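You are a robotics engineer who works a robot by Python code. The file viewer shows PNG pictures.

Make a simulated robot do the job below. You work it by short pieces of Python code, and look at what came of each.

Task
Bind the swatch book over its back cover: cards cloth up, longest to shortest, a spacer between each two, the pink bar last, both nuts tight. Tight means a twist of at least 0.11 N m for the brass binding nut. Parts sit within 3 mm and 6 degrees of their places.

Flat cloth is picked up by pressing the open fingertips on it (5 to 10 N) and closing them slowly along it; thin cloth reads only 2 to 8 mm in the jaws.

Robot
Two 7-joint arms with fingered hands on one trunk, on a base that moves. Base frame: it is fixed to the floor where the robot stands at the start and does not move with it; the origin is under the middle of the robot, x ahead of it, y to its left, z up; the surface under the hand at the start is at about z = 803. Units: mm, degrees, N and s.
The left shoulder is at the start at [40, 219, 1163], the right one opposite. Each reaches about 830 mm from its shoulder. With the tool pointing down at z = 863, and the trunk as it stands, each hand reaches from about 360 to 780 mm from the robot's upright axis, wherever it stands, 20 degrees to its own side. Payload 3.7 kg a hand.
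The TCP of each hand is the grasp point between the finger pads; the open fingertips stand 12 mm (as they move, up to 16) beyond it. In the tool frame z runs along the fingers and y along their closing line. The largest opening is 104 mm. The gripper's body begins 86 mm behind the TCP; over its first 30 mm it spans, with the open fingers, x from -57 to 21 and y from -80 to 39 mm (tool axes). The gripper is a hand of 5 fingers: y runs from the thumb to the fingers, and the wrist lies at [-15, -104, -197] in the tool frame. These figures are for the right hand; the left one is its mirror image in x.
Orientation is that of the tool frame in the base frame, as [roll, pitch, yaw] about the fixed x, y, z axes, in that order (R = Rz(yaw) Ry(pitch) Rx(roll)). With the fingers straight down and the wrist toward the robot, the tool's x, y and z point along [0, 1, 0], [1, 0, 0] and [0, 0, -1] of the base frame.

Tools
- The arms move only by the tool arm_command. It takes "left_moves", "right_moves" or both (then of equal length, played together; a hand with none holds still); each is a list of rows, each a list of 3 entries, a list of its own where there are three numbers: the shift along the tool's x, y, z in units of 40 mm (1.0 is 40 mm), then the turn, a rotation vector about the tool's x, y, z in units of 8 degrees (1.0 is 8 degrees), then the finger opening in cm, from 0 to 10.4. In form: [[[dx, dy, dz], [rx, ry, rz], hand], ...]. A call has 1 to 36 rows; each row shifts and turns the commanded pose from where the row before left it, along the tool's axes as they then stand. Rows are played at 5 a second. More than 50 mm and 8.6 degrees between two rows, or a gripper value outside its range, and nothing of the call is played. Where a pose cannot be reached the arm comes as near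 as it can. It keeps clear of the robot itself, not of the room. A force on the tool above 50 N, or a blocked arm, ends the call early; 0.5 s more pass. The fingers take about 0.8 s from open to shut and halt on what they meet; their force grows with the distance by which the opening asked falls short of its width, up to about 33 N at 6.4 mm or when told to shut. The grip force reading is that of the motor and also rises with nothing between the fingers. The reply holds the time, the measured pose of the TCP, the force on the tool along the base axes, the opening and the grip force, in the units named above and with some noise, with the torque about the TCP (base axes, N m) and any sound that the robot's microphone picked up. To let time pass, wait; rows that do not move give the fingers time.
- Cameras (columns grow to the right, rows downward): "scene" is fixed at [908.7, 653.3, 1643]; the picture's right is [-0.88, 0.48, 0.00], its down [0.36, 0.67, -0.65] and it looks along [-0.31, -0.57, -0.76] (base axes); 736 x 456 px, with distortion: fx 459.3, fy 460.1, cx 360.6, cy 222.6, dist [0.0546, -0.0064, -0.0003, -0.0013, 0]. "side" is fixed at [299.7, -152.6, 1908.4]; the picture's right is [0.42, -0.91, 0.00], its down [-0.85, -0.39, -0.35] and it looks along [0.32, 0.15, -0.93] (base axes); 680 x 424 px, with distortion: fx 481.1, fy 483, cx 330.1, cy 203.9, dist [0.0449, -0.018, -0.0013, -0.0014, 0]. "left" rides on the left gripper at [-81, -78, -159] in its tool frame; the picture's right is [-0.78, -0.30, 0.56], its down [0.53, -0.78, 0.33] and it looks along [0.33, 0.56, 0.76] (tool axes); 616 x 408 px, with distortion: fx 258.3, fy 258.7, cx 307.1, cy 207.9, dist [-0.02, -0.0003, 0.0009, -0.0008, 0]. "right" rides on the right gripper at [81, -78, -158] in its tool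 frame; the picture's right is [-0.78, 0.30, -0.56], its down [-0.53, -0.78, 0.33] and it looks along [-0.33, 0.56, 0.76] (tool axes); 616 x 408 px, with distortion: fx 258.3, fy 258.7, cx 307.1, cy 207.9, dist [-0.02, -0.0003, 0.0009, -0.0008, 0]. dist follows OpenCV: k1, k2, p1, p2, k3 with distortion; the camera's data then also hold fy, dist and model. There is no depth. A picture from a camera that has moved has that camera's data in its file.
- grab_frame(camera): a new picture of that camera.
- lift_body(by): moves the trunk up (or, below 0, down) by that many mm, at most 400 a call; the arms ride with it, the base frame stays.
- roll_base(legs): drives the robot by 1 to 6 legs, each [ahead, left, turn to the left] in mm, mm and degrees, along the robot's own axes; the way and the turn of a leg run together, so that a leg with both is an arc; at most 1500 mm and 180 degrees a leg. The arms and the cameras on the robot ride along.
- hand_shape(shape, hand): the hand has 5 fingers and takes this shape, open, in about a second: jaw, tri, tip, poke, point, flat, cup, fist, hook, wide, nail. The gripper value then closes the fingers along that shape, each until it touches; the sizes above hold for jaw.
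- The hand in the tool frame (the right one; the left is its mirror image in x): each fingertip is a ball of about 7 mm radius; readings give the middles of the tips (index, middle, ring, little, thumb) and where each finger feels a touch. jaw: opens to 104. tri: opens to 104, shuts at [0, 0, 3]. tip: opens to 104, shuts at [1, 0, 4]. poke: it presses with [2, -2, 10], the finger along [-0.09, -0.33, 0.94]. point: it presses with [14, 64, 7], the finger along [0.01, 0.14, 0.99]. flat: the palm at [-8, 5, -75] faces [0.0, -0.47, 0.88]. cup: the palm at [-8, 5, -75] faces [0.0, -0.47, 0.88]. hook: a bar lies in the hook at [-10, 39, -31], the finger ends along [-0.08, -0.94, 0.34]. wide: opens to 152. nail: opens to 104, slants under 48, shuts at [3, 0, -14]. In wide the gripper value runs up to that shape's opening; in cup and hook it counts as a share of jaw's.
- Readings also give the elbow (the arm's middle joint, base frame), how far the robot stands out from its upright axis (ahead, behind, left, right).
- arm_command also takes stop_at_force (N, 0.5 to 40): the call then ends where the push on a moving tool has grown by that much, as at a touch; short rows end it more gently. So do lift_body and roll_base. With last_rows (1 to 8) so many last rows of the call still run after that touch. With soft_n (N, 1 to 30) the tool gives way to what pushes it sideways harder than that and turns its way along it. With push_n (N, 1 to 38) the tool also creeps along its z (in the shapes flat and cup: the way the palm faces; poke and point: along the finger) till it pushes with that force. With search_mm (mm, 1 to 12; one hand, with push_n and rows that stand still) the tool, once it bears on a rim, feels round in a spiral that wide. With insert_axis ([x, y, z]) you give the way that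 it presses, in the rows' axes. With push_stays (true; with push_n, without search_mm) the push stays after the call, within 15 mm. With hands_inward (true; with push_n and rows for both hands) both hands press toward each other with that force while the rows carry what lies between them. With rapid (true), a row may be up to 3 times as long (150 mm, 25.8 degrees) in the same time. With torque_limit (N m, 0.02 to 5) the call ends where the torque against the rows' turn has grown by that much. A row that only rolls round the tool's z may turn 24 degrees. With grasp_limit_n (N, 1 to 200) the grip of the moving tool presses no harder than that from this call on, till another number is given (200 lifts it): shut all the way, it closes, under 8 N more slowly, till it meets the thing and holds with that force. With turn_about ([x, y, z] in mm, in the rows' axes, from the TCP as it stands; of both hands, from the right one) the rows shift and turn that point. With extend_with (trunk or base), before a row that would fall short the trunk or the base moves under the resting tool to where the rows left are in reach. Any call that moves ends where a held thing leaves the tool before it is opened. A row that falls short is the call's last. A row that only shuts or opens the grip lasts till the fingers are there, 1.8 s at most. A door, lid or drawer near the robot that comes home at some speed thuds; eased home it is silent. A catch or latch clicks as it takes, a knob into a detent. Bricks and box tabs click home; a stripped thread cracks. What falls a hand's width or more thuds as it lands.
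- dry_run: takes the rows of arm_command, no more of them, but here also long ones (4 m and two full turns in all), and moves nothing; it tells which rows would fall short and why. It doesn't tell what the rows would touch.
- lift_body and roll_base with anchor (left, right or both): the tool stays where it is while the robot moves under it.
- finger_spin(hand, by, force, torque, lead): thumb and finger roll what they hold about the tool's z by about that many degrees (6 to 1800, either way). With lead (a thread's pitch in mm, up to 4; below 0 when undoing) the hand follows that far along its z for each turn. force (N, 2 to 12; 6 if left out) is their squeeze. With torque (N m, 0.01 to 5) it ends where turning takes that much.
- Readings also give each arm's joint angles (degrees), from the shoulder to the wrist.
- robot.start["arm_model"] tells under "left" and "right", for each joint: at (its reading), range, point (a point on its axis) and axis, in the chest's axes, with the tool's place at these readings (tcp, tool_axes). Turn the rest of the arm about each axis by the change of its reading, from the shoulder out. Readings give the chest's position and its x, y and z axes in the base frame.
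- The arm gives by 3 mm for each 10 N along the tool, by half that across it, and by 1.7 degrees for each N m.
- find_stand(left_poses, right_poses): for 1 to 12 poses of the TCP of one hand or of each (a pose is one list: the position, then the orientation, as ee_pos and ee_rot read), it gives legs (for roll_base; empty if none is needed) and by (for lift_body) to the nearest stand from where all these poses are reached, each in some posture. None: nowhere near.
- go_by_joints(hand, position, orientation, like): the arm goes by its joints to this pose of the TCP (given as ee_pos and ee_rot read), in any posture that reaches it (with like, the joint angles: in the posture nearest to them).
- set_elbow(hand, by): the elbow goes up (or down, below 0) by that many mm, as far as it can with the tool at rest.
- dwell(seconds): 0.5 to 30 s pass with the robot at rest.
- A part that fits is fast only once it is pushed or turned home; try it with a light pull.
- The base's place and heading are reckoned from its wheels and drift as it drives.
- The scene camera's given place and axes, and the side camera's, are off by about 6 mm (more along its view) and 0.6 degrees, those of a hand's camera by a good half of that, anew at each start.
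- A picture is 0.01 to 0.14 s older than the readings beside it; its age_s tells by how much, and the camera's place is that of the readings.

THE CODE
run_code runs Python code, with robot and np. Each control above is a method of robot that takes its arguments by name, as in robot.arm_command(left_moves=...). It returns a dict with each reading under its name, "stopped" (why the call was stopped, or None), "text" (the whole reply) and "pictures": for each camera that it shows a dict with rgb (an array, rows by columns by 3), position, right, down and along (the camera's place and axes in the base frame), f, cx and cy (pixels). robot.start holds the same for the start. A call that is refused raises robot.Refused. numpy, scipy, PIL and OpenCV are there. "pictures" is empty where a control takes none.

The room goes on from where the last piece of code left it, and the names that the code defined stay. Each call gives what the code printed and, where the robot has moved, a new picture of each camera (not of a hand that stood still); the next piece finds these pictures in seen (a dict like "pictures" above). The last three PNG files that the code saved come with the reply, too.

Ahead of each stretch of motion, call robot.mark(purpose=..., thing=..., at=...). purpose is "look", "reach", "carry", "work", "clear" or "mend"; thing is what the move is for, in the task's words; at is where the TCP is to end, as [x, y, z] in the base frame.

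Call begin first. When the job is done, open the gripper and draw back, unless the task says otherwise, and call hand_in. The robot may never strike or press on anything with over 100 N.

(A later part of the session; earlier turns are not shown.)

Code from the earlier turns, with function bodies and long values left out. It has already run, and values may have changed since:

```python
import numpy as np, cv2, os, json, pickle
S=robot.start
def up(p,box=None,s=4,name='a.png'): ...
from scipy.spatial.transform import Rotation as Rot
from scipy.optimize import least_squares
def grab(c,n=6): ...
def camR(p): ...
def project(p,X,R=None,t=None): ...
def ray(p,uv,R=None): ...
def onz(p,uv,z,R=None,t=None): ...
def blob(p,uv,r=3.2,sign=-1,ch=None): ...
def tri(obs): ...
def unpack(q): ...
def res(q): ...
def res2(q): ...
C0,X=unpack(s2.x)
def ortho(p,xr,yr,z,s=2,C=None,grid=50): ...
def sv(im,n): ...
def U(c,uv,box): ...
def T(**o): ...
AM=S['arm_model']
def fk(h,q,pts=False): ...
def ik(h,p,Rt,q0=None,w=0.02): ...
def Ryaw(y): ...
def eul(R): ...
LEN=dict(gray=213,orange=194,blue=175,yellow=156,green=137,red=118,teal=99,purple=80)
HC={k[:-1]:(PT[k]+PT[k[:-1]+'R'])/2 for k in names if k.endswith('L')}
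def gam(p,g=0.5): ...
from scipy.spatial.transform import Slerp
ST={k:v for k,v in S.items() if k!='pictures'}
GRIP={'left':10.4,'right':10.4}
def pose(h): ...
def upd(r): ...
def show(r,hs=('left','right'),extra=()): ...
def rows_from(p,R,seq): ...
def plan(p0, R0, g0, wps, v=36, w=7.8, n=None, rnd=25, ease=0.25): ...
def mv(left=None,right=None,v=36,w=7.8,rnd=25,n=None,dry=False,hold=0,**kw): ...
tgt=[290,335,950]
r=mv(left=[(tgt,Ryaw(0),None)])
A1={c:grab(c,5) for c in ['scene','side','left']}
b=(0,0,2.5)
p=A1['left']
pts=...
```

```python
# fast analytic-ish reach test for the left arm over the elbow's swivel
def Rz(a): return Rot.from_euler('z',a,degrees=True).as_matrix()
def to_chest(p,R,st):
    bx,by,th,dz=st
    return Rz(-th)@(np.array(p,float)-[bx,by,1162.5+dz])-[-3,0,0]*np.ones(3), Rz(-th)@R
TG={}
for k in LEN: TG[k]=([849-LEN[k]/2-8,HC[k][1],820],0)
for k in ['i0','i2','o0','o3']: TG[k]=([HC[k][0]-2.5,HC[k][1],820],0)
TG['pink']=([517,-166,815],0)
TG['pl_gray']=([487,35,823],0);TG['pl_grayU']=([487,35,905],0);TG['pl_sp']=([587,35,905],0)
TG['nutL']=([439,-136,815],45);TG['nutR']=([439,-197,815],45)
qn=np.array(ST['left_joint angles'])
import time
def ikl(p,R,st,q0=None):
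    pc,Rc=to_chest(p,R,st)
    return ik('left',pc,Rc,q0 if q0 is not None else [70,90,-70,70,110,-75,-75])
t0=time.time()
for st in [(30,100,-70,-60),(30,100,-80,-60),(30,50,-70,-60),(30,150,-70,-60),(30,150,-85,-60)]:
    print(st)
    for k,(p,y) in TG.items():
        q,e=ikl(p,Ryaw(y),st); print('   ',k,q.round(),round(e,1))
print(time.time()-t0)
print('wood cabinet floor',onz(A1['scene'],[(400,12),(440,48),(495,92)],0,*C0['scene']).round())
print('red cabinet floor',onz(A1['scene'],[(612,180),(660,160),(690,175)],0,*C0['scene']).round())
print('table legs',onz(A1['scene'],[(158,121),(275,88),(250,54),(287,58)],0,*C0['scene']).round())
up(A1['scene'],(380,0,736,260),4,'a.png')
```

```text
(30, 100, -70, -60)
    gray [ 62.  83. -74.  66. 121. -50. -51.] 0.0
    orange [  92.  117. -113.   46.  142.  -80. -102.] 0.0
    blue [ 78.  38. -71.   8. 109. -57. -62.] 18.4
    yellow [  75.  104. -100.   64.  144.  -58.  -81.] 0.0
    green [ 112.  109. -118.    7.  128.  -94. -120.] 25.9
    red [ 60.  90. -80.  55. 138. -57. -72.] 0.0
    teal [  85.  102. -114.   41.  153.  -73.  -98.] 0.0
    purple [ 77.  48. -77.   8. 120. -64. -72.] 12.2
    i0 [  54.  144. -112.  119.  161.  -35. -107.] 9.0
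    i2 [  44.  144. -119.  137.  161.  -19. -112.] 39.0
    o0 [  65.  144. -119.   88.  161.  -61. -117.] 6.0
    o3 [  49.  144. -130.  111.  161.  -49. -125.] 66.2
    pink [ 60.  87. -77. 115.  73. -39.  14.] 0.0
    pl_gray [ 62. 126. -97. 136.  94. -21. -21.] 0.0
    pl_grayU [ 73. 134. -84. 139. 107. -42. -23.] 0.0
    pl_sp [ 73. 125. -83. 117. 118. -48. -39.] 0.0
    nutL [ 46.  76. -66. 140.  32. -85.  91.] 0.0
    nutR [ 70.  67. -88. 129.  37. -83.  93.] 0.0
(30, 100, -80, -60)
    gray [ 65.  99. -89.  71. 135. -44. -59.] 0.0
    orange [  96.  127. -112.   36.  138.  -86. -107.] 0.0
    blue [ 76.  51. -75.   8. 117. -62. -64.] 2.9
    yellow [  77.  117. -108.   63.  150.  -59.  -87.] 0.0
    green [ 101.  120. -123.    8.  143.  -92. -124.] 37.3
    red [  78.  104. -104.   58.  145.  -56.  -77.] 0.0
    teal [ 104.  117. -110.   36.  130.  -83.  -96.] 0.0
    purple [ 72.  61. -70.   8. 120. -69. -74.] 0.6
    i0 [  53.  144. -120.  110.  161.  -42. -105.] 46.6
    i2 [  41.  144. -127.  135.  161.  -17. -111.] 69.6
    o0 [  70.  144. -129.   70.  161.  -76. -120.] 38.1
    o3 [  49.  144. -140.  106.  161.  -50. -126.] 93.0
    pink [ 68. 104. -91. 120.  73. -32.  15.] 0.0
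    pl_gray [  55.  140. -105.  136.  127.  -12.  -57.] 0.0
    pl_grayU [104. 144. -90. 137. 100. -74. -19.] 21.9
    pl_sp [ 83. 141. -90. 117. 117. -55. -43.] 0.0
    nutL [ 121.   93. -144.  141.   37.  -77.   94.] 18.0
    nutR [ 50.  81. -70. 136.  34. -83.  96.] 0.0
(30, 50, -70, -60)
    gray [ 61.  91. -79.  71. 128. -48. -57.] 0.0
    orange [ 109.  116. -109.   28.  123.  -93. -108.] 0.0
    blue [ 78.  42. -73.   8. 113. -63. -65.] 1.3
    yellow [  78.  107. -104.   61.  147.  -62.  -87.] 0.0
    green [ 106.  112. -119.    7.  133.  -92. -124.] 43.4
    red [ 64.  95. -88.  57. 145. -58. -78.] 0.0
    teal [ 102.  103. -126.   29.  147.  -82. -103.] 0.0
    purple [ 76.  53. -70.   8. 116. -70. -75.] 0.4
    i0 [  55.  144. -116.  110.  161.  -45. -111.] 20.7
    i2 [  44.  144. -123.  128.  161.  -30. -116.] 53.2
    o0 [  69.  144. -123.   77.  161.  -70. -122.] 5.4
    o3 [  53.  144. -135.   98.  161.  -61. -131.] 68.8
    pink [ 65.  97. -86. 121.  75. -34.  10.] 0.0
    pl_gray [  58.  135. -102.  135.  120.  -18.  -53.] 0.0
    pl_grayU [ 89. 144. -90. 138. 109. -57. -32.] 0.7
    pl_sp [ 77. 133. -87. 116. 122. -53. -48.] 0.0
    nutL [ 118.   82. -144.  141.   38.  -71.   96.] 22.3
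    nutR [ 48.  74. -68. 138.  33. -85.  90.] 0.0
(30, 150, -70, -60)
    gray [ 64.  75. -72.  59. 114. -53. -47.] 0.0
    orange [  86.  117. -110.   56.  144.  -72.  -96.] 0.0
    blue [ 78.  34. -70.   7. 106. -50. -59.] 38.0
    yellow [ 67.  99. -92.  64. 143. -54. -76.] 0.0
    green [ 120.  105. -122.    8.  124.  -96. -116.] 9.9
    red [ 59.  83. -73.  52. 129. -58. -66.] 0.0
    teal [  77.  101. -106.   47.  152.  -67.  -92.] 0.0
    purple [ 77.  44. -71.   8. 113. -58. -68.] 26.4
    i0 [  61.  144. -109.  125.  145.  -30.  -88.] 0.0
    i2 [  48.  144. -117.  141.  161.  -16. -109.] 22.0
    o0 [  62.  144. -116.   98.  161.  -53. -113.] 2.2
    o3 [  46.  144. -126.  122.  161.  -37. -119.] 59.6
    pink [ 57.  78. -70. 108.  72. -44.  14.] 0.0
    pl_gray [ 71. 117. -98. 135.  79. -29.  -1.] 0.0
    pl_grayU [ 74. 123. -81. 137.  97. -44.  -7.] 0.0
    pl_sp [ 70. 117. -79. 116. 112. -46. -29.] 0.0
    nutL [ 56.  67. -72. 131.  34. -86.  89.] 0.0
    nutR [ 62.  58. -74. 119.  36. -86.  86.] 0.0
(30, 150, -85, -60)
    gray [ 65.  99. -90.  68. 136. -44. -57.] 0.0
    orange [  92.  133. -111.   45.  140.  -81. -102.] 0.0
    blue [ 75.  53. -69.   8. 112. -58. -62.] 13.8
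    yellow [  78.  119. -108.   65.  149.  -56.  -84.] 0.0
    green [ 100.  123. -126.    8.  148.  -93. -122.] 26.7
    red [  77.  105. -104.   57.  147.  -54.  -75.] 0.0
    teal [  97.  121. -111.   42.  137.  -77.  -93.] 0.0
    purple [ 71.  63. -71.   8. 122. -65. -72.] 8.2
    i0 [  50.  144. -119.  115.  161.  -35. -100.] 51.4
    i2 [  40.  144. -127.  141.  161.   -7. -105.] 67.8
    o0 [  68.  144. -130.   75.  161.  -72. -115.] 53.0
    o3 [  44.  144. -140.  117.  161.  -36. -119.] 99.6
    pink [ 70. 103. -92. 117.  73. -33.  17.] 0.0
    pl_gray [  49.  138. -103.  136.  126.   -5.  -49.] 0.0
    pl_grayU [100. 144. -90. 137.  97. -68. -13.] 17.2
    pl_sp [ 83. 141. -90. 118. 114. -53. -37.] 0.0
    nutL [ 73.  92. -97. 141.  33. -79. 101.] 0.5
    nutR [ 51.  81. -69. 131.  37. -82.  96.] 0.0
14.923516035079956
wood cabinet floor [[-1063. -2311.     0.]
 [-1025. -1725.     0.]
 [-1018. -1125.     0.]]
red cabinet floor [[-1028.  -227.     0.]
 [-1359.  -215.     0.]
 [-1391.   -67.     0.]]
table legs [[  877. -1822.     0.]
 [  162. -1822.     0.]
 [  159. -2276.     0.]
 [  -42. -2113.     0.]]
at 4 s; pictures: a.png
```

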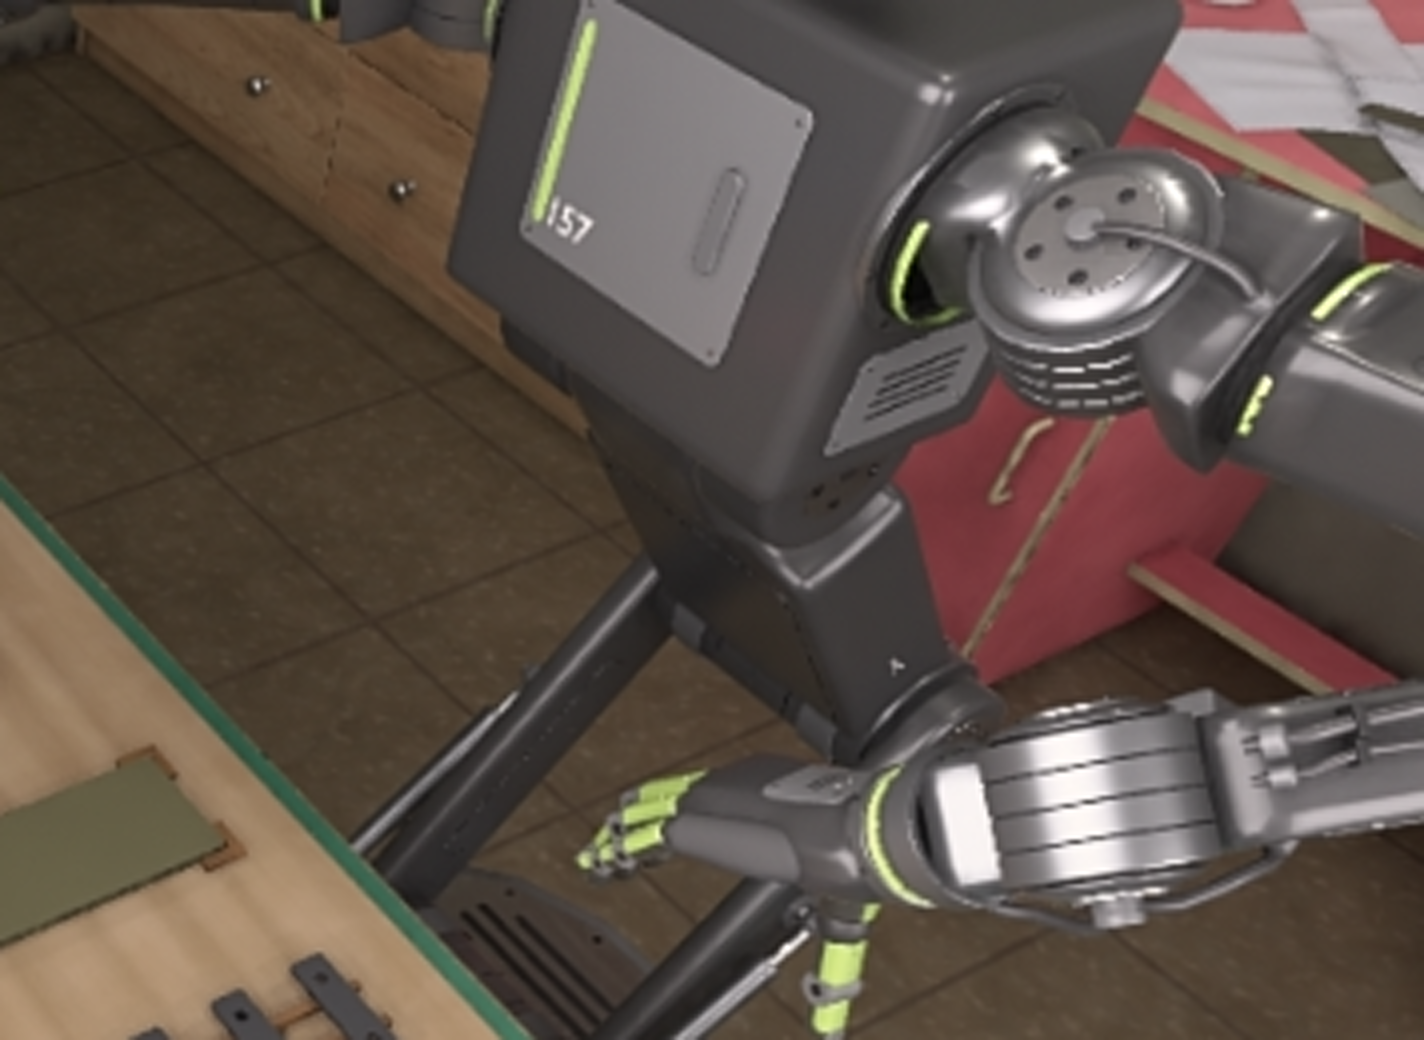

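```python
m=AM['left'];AX=[np.array(a)/np.linalg.norm(a) for a in m['axis']];PP_=np.array(m['point']);AT=np.array(m['at']);LO,HI=np.array(m['range']).T
Rt0=camR(dict(right=m['tool_axes'][0],down=m['tool_axes'][1],along=m['tool_axes'][2]))
SH=PP_[1];EL=PP_[3];WR=PP_[5];Wt=Rt0.T@(WR-np.array(m['tcp']));print(Wt)
L1=np.linalg.norm(EL-SH);L2=np.linalg.norm(WR-EL)
def rod(a,t):
    K=np.array([[0,-a[2],a[1]],[a[2],0,-a[0]],[-a[1],a[0],0]]);return np.eye(3)+np.sin(t)*K+(1-np.cos(t))*K@K
def sang(a,u,v):
    u=u-a*(a@u);v=v-a*(a@v);return np.arctan2(a@np.cross(u,v),u@v)
def dec3(a1,a2,a3,R):
    # R = rod(a1)rod(a2)rod(a3)
    v=R@a3;A=a1@a3-(a1@a2)*(a2@a3);B=a1@np.cross(a2,a3);Cc=a1@v-(a1@a2)*(a2@a3);out=[]
    n=np.hypot(A,B)
    for sg in(1,-1):
        t2=np.arctan2(B,A)+sg*np.arccos(np.clip(Cc/n,-1,1));t1=sang(a1,rod(a2,t2)@a3,v)
        M=(rod(a1,t1)@rod(a2,t2)).T@R;u=np.cross(a3,a2);out.append(np.degrees([t1,t2,sang(a3,u,M@u)]))
    return out
def wrap(x): return (x+180)%360-180
def frame(u,n):
    u=u/np.linalg.norm(u);n=n-u*(u@n);n/=np.linalg.norm(n);return np.c_[u,n,np.cross(u,n)]
F1=frame(EL-SH,AX[3]);F2=frame(WR-EL,AX[3]);sgn=np.sign(AX[3]@np.cross(EL-SH,WR-EL))
def allik(p,R,sw=np.arange(-20,121,10)):
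    W=p+R@Wt;d=W-SH;D=np.linalg.norm(d)
    if D>L1+L2-1: return D,[]
    u=d/D;a=(L1**2-L2**2+D*D)/(2*D);h=np.sqrt(max(L1**2-a*a,0))
    e1=np.cross([0,0,1],u);e1/=np.linalg.norm(e1);e2=np.cross(u,e1);sol=[]
    for s_ in sw:   # 0 = elbow outward(left), 90 = elbow up
        E=SH+a*u+h*(np.cos(np.radians(s_))*e1+np.sin(np.radians(s_))*e2)
        n=sgn*np.cross(E-SH,W-E);Ra=frame(E-SH,n)@F1.T;Rb=frame(W-E,n)@F2.T
        q4=AT[3]+np.degrees(sang(AX[3],WR-EL,Ra.T@Rb@(WR-EL)))
        best=None
        for a3 in dec3(*AX[:3],Ra):
            for b3 in dec3(*AX[4:],Rb.T@R@Rt0.T):
                q=np.r_[wrap(AT[:3]+a3),q4,wrap(AT[4:]+b3)]
                if q[5]>0 or q[1]<-30 or q[0]<-66: continue
                mg=np.minimum(q-LO,HI-q);mg[3]=(HI[3]-q[3])*2
                if best is None or mg.min()>best[0]: best=(mg.min(),s_,q)
        if best: sol.append(best)
    return D,sol
def rep(p,y,st):
    D,sol=allik(*to_chest(p,Ryaw(y),st))
    ok=[s_ for s_ in sol if s_[0]>3]
    if not ok: return f'D{D:.0f} --'
    b=max(ok,key=lambda s_:s_[0]);return f'D{D:.0f} m{b[0]:.0f} sw{ok[0][1]}..{ok[-1][1]}'
for y,sts in ((0,[(30,0,-60,-40),(30,250,-60,-40),(30,220,-55,-40)]),(180,[(30,-200,-60,-40),(30,0,-60,-40),(30,60,-55,-40),(30,-160,-55,-40)])):
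    print('yaw',y,sts)
    for k,(p,_) in TG.items():
        if k.startswith('nut'):continue
        p=np.array(p,float)+([16,0,0] if y==180 and k in LEN else 0)
        print(f'{k:9s}',' | '.join(f'{rep(p,y,st):22s}' for st in sts))
im=A1['left']['rgb'].copy();p,R=pose('left')
for dx in (-95,-60,-28,0,28,60,95):
    for dy in(-24,24):
        u=project(A1['left'],p+R@[dx,dy,3])[0];cv2.circle(im,tuple(int(x) for x in u),3,(255,0,0) if dx>0 else (0,255,255),1)
up(im,None,2,'a.png')
```

```text
[  15.03018548 -104.48760876 -197.22335851]
yaw 0 [(30, 0, -60, -40), (30, 250, -60, -40), (30, 220, -55, -40)]
gray      D532 m53 sw-20..120    | D626 --                | D626 --               
orange    D620 --                | D537 m38 sw-20..120    | D546 m44 sw-20..120   
blue      D619 --                | D772 --                | D768 --               
yellow    D563 m37 sw-20..120    | D568 m52 sw-20..120    | D573 m51 sw-20..30    
green     D701 --                | D586 m32 sw-20..120    | D597 m32 sw-20..120   
red       D570 m44 sw-20..120    | D619 --                | D621 --               
teal      D618 --                | D580 m45 sw-20..120    | D587 m44 sw-20..30    
purple    D621 --                | D739 --                | D738 --               
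i0        D389 m9 sw-20..90      | D304 m32 sw-20..60     | D312 m35 sw-20..70    
i2        D317 m13 sw110..120    | D204 --                | D211 --               
o0        D517 m14 sw0..120      | D378 m21 sw-20..100    | D389 m25 sw-20..110   
o3        D426 --                | D239 m4 sw-20..120     | D251 m9 sw-20..120    
pink      D345 m50 sw-20..120    | D502 m65 sw-20..40     | D497 m63 sw-20..40    
pl_gray   D291 m22 sw-20..70     | D342 m49 sw-20..60     | D342 m49 sw-20..60    
pl_grayU  D273 m12 sw-20..100    | D327 m42 sw-20..60     | D326 m42 sw-20..60    
pl_sp     D371 m25 sw-20..120    | D412 m63 sw-20..120    | D414 m63 sw-20..120   
yaw 180 [(30, -200, -60, -40), (30, 0, -60, -40), (30, 60, -55, -40), (30, -160, -55, -40)]
gray      D520 m17 sw0..100      | D593 m16 sw-10..50     | D642 --                | D542 m17 sw0..30      
orange    D604 m28 sw-20..100    | D530 m43 sw-20..110    | D527 m32 sw-20..110    | D583 m50 sw-20..110   
blue      D612 --                | D733 --                | D794 --                | D649 --               
yellow    D547 m45 sw-20..110    | D546 m19 sw-10..80     | D572 m21 sw-10..40     | D547 m26 sw-20..110   
green     D685 --                | D586 m51 sw-20..110    | D570 m37 sw-20..110    | D658 --               
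red       D556 m24 sw-20..110    | D591 m20 sw-20..40     | D628 --                | D567 m22 sw-20..40    
teal      D602 m45 sw-20..40     | D566 m25 sw-20..90     | D578 m24 sw-20..40     | D592 m39 sw-20..40    
purple    D611 --                | D704 --                | D757 --                | D639 --               
i0        D362 m23 sw-20..120    | D278 m19 sw10..120     | D287 m8 sw120..120     | D334 m29 sw20..120    
i2        D294 m25 sw80..120     | D182 --                | D191 --                | D255 m11 sw-20..120   
o0        D491 m21 sw30..110     | D367 m20 sw0..120      | D347 m22 sw0..120      | D455 m29 sw-20..120   
o3        D406 --                | D243 m6 sw-20..120     | D205 --                | D359 m23 sw80..120    
pink      D324 --                | D453 m5 sw10..20       | D519 --                | D360 m4 sw10..20      
pl_gray   D262 m14 sw10..120     | D297 m9 sw10..60       | D348 m11 sw10..50      | D264 m9 sw100..120    
pl_grayU  D241 m6 sw20..120      | D279 m6 sw20..30       | D333 m9 sw20..30       | D244 m7 sw20..120     
pl_sp     D340 m23 sw10..120     | D367 m6 sw50..110      | D411 m4 sw60..60       | D343 m20 sw20..110
at 4 s; pictures: a.png
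```

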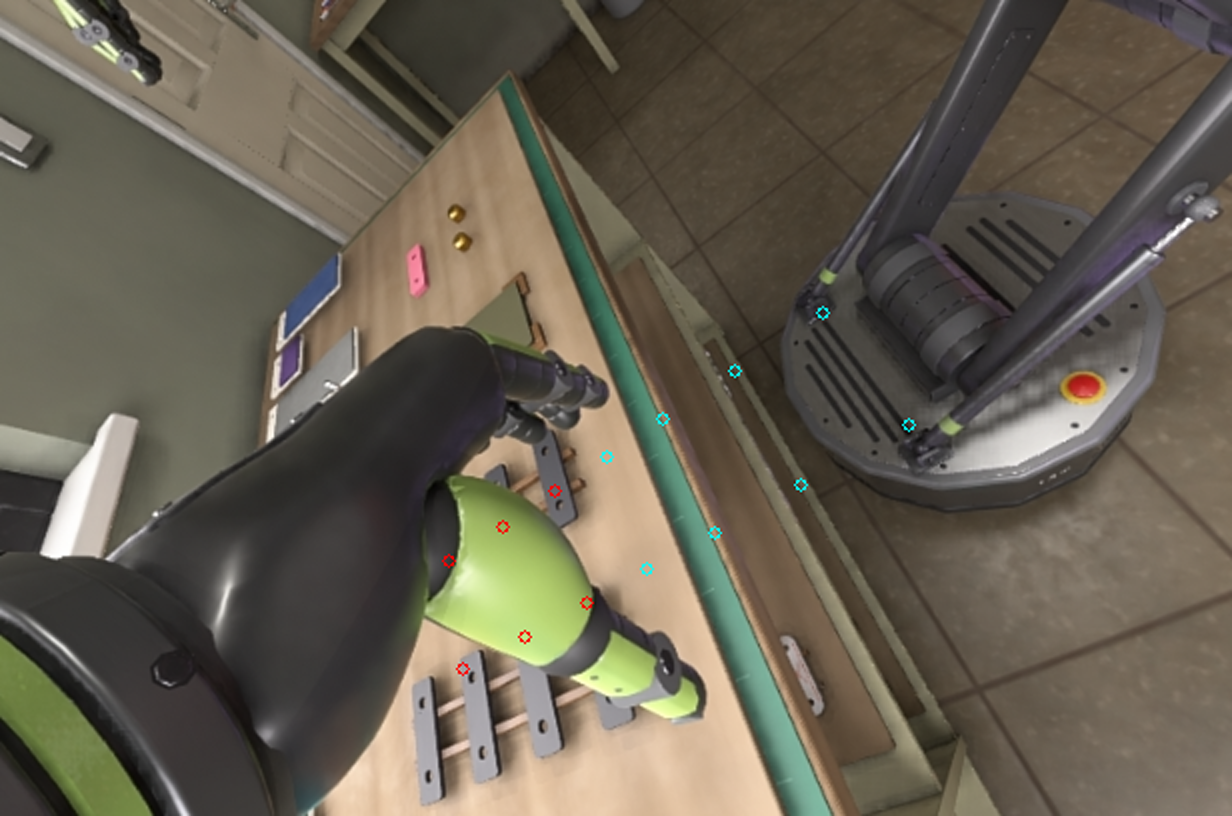

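```python
def emul(st,wps):
    bx,by,th=ST['robot x, y, heading'];dz0=ST['chest position'][2]-1162.5
    seq=[]
    for p,y in wps:
        R=Ryaw(y) if np.isscalar(y) else y
        q=Rz(th-st[2])@(np.array(p,float)-[st[0],st[1],st[3]])+[bx,by,dz0]
        seq.append((q,Rz(th-st[2])@R,8.9))
    return robot.dry_run(left_moves=rows_from(*pose('left'),seq))['text']
def cyc(p,xp): return [([p[0],p[1],880],0),([p[0],p[1],820],0),([p[0],p[1],860],0),([xp,35.4,905],0),([xp,35.4,825],0),([xp,35.4,905],0)]
def cardg(k,off): 
    x=849-LEN[k]/2-off; return cyc([x,HC[k][1]],590-(837.4-x))
def spg(k): return cyc([HC[k][0]-2.5,HC[k][1]],587.5)
L1s=(25,67,-45,-60)
seq=cardg('gray',10)+spg('o3')+cardg('orange',10)+spg('i2')
print(emul(L1s,seq)); print([rep(p,y,L1s) for p,y in seq[1::3]])
L2s=(25,205,-60,-60)
seq=spg('i1')+cardg('yellow',10)+spg('o2')+cardg('green',15)+spg('i0')+cardg('red',15)
print(emul(L2s,seq)); print([rep(p,y,L2s) for p,y in seq[1::3]])
seq=spg('o1')+cardg('teal',12)+spg('o0')
print(emul(L2s,seq)); print([rep(p,y,L2s) for p,y in seq[1::3]])
Rs=(25,-90,-60,-60)
seq=cardg('blue',10)+cardg('purple',12)+cyc([517,-166],587.5)
print(emul(Rs,seq)); print([rep(p,y,Rs) for p,y in seq[1::3]])
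```

```text
every row is in reach
left fingertips at the last pose, as now bent (base frame): [[464.0, 330.0, 964.0], [477.0, 341.0, 963.0], [490.0, 352.0, 967.0], [499.0, 365.0, 986.0], [387.0, 418.0, 964.0]]
['D589 m52 sw-20..30', 'D312 m35 sw-20..120', 'D340 m7 sw40..120', 'D410 m63 sw-20..120', 'D594 m30 sw-20..120', 'D321 m39 sw-20..120', 'D256 m12 sw-20..120', 'D410 m63 sw-20..120']
Traceback (most recent call last):
  File "code16", line 19, in <module>
    print(emul(L2s,seq)); print([rep(p,y,L2s) for p,y in seq[1::3]])
          ~~~~^^^^^^^^^
  File "code16", line 9, in emul
    return robot.dry_run(left_moves=rows_from(*pose('left'),seq))['text']
           ~~~~~~~~~~~~~^^^^^^^^^^^^^^^^^^^^^^^^^^^^^^^^^^^^^^^^^
Refused: row 31 goes too far
at 4 s; pictures: scene, side
```

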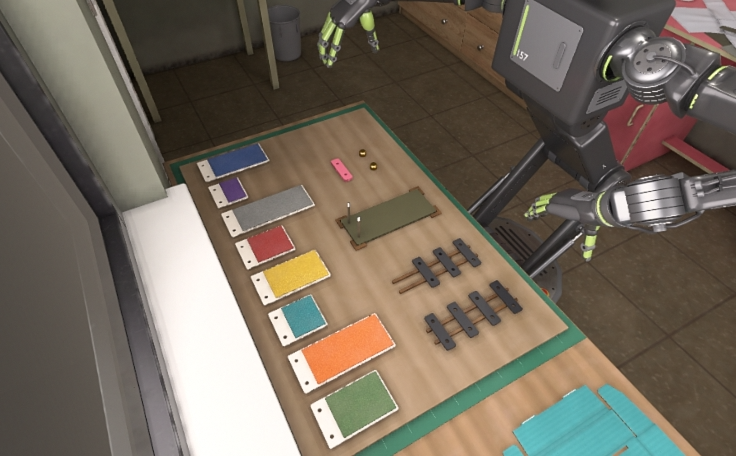

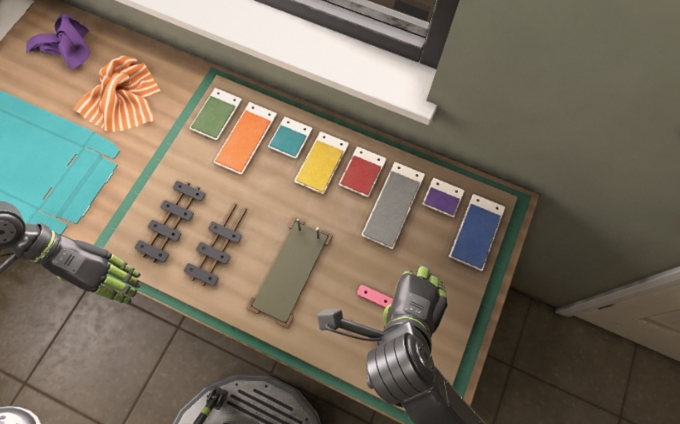

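```python
for st,seq in ((L2s,spg('i1')+cardg('yellow',10)+spg('o2')+cardg('green',15)),(L2s,spg('i0')+cardg('red',15)+spg('o1')+cardg('teal',12)),(L2s,spg('o0')),((25,-90,-60,-60),cardg('blue',10)+cardg('purple',12)+cyc([517,-166],587.5))):
    print(st,emul(st,seq).split('left fingertips')[0]); print([rep(p,y,st) for p,y in seq[1::3]])
```

```text
(25, 205, -60, -60) left hand would fall short: row 13, 15 (row 13: joint 2, 5 at its end (1 is at the shoulder); short by 35.0 mm and 2.0 degrees; another posture of the arm reaches the last pose; with extend_with the robot looks for a place from which the rows are in reach)

['D253 m10 sw-20..60', 'D406 m65 sw-20..120', 'D559 m49 sw-20..120', 'D340 m48 sw-20..120', 'D302 m10 sw50..80', 'D406 m65 sw-20..120', 'D596 m26 sw-20..120', 'D344 m50 sw-20..120']
(25, 205, -60, -60) every row is in reach

['D305 m25 sw-20..80', 'D406 m65 sw-20..120', 'D598 m50 sw-20..30', 'D352 m53 sw-20..120', 'D346 m15 sw-20..90', 'D406 m65 sw-20..120', 'D577 m42 sw-20..120', 'D363 m59 sw-20..120']
(25, 205, -60, -60) every row is in reach

['D394 m18 sw-20..110', 'D406 m65 sw-20..120']
(25, -90, -60, -60) every row is in reach

['D580 m53 sw-20..30', 'D334 m14 sw-20..90', 'D596 m45 sw-20..30', 'D374 m17 sw-20..110', 'D316 m37 sw-20..120', 'D408 m20 sw-20..120']
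at 4 s; pictures: scene, side
```

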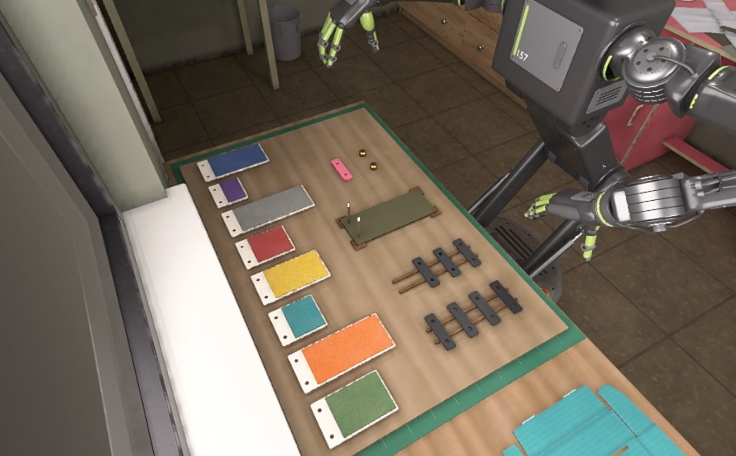

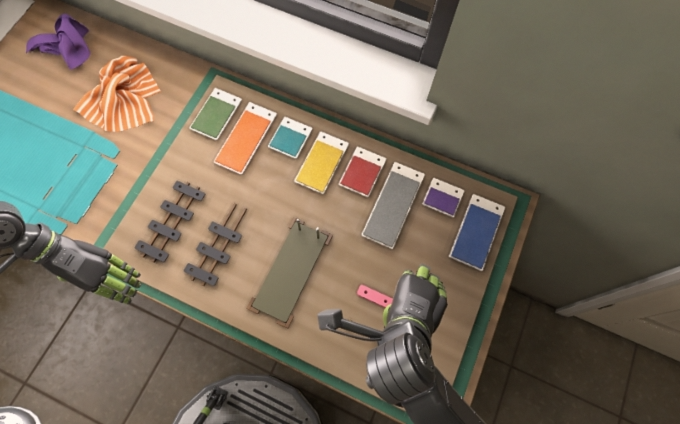

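```python
def leg_to(x,y,th):
    bx,by,h=ST['robot x, y, heading'];d=Rz(-h)@[x-bx,y-by,0];a=np.radians(th-h)
    if abs(a)>1e-6: d=Rz(-(th-h)/2)@d*(a/2)/np.sin(a/2)
    return [float(d[0]),float(d[1]),float(th-h)]
lg=leg_to(25,67,-45);print(lg)
robot.mark(purpose='reach',thing='gray card (longest)',at=[460,101,951])
r=upd(robot.roll_base(legs=[lg],stop_at_force=15) if False else robot.roll_base(legs=[lg]))
show(r)
if r['stopped'] is None:
    robot.mark(purpose='reach',thing='gray card (longest)',at=[460,101,891])
    r=upd(robot.lift_body(by=-60));show(r); print(r['chest axes'])
A2={c:grab(c,5) for c in ['scene','side','left']}
up(A2['left'],None,2.5,'a.png')
```

```text
[-6.064739765993483, 68.6082681213877, -44.7]
t 6.1 stopped: None
left {'ee_pos': [463.3, 97.9, 952.1], 'ee_rot': [179.9, 0.1, -44.7], 'force': [-0.8, -0.1, 0.5], 'ft_torque': [0.0, 0.01, -0.01], 'grip_width': 103.5, 'finger_force': 0.0, 'joint angles': [45.5, 97.7, -52.0, 119.2, 127.9, -69.7, -75.8]}
right {'ee_pos': [205.6, -405.5, 1103.6], 'ee_rot': [-179.9, -0.1, 45.1], 'force': [-0.8, -1.0, 0.0], 'ft_torque': [-0.01, 0.0, -0.02], 'grip_width': 103.6, 'finger_force': 0.0, 'joint angles': [78.4, 46.6, -45.7, 118.8, -116.0, 108.2, -124.7]}
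{'trunk travel left (down, up)': [-400.0, 71.0], 'robot x, y, heading': [22.2, 63.9, -44.5], 'chest position': [22.8, 64.5, 1162.4]}
t 7.4 stopped: None
left {'ee_pos': [462.0, 98.5, 892.7], 'ee_rot': [179.9, 0.0, -44.6], 'force': [-0.1, 0.2, 0.0], 'ft_torque': [0.0, 0.01, -0.02], 'grip_width': 103.5, 'finger_force': 0.1, 'joint angles': [45.1, 97.8, -51.5, 119.3, 128.1, -69.7, -75.8]}
right {'ee_pos': [205.7, -405.4, 1045.6], 'ee_rot': [-179.9, -0.1, 45.2], 'force': [0.5, -0.8, 0.3], 'ft_torque': [-0.01, -0.03, -0.04], 'grip_width': 103.6, 'finger_force': 0.1, 'joint angles': [78.6, 46.6, -45.7, 118.6, -115.9, 108.2, -124.8]}
{'trunk travel left (down, up)': [-340.0, 131.0], 'robot x, y, heading': [22.1, 63.9, -44.4], 'chest position': [22.4, 65.0, 1101.1]}
[[0.7103, -0.7039, -0.0006], [0.7039, 0.7103, -0.0008], [0.001, 0.0001, 1.0]]
at 7 s; pictures: scene, right, left, side, a.png
```

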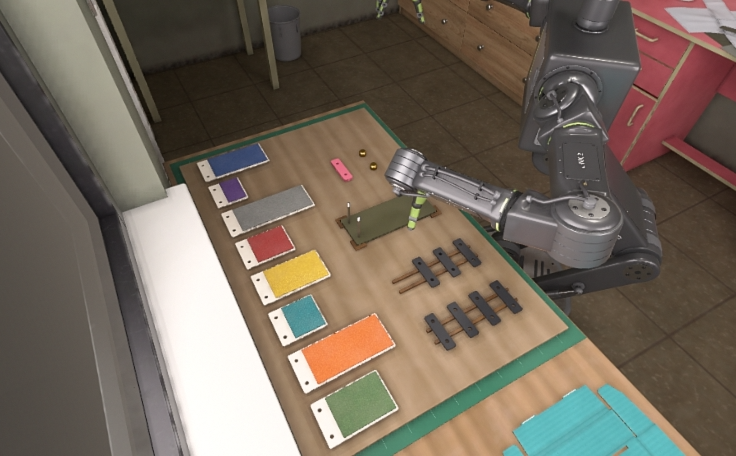

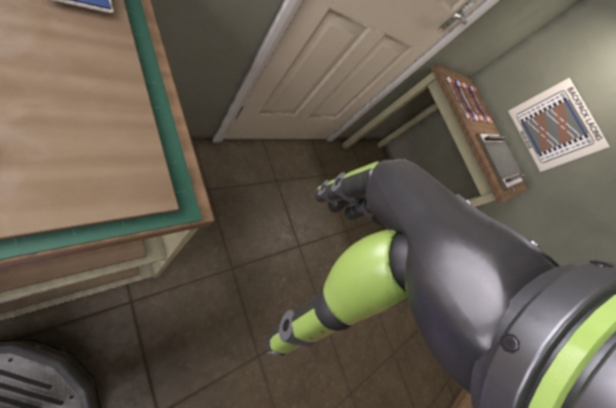

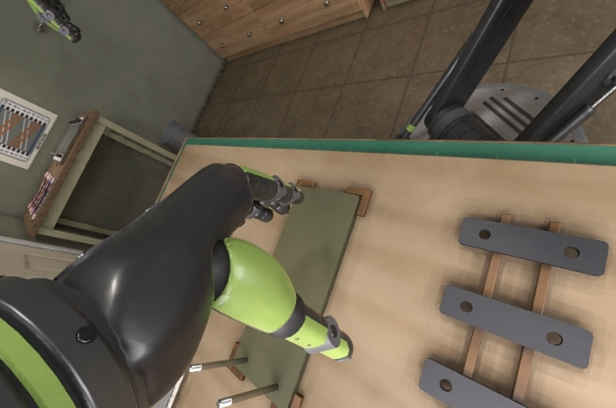

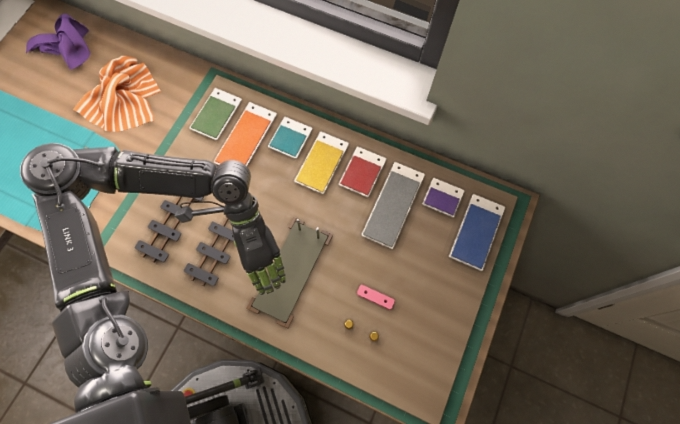

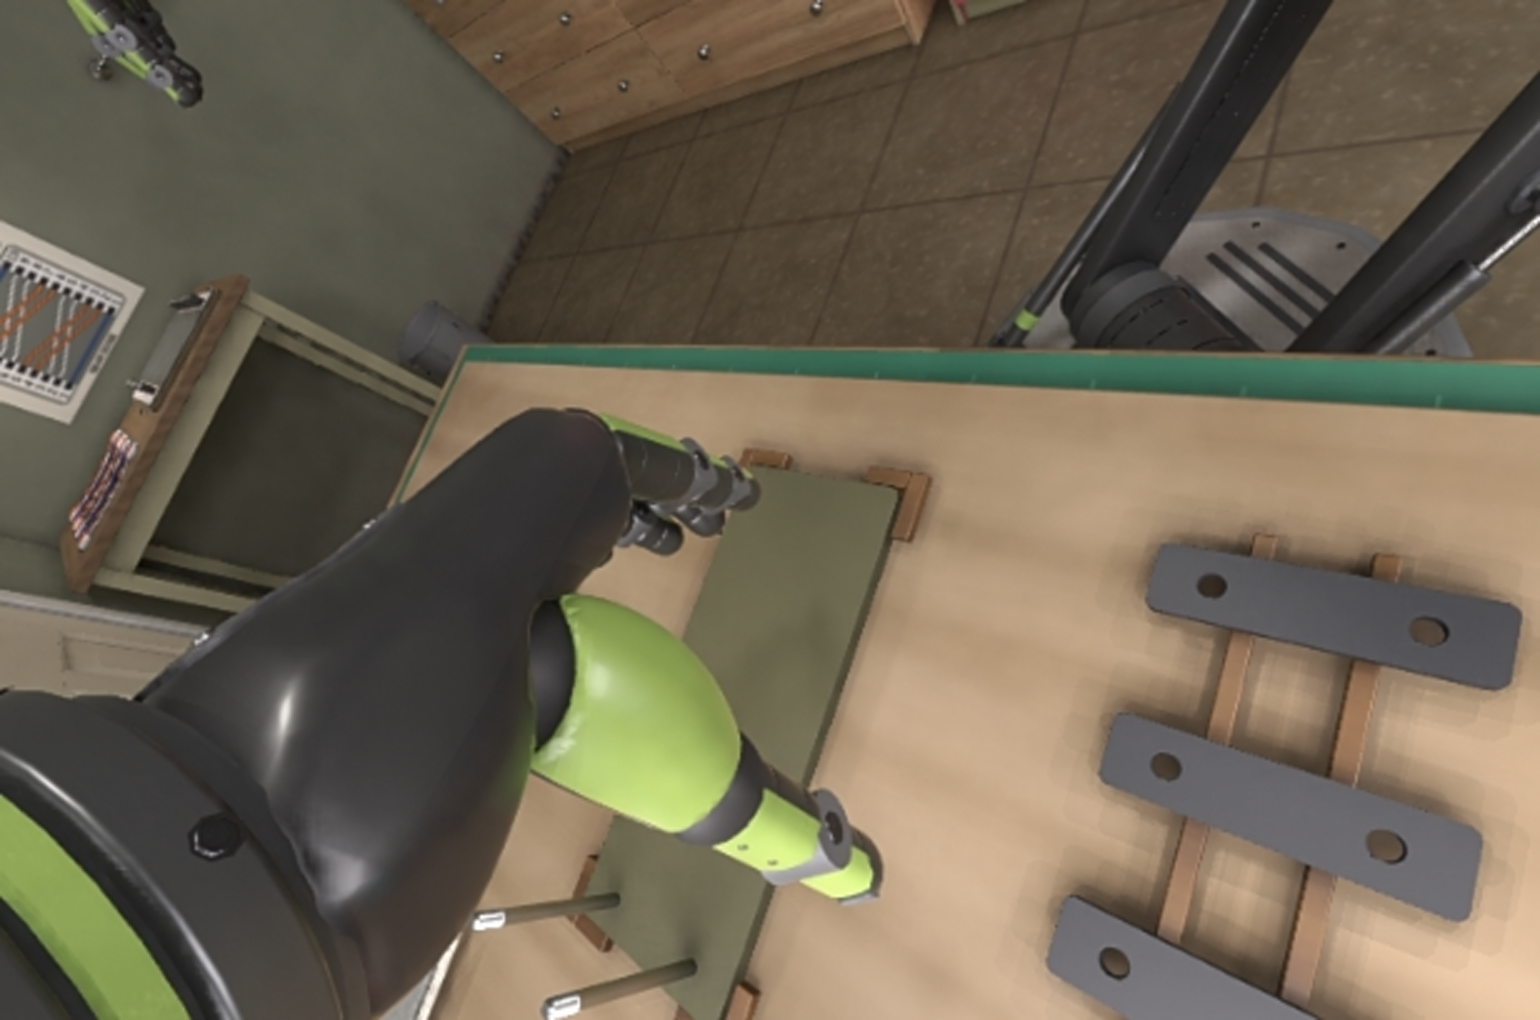

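```python
up(A2['left'],(180,335,300,408),12,'a.png')
sv(ortho(A2['left'],(370,540),(160,275),818.6,7,grid=10),'b.png')
up(A2['left'],(430,205,616,408),6,'c.png')
```

```text
at 7 s; pictures: a.png, b.png, c.png
```

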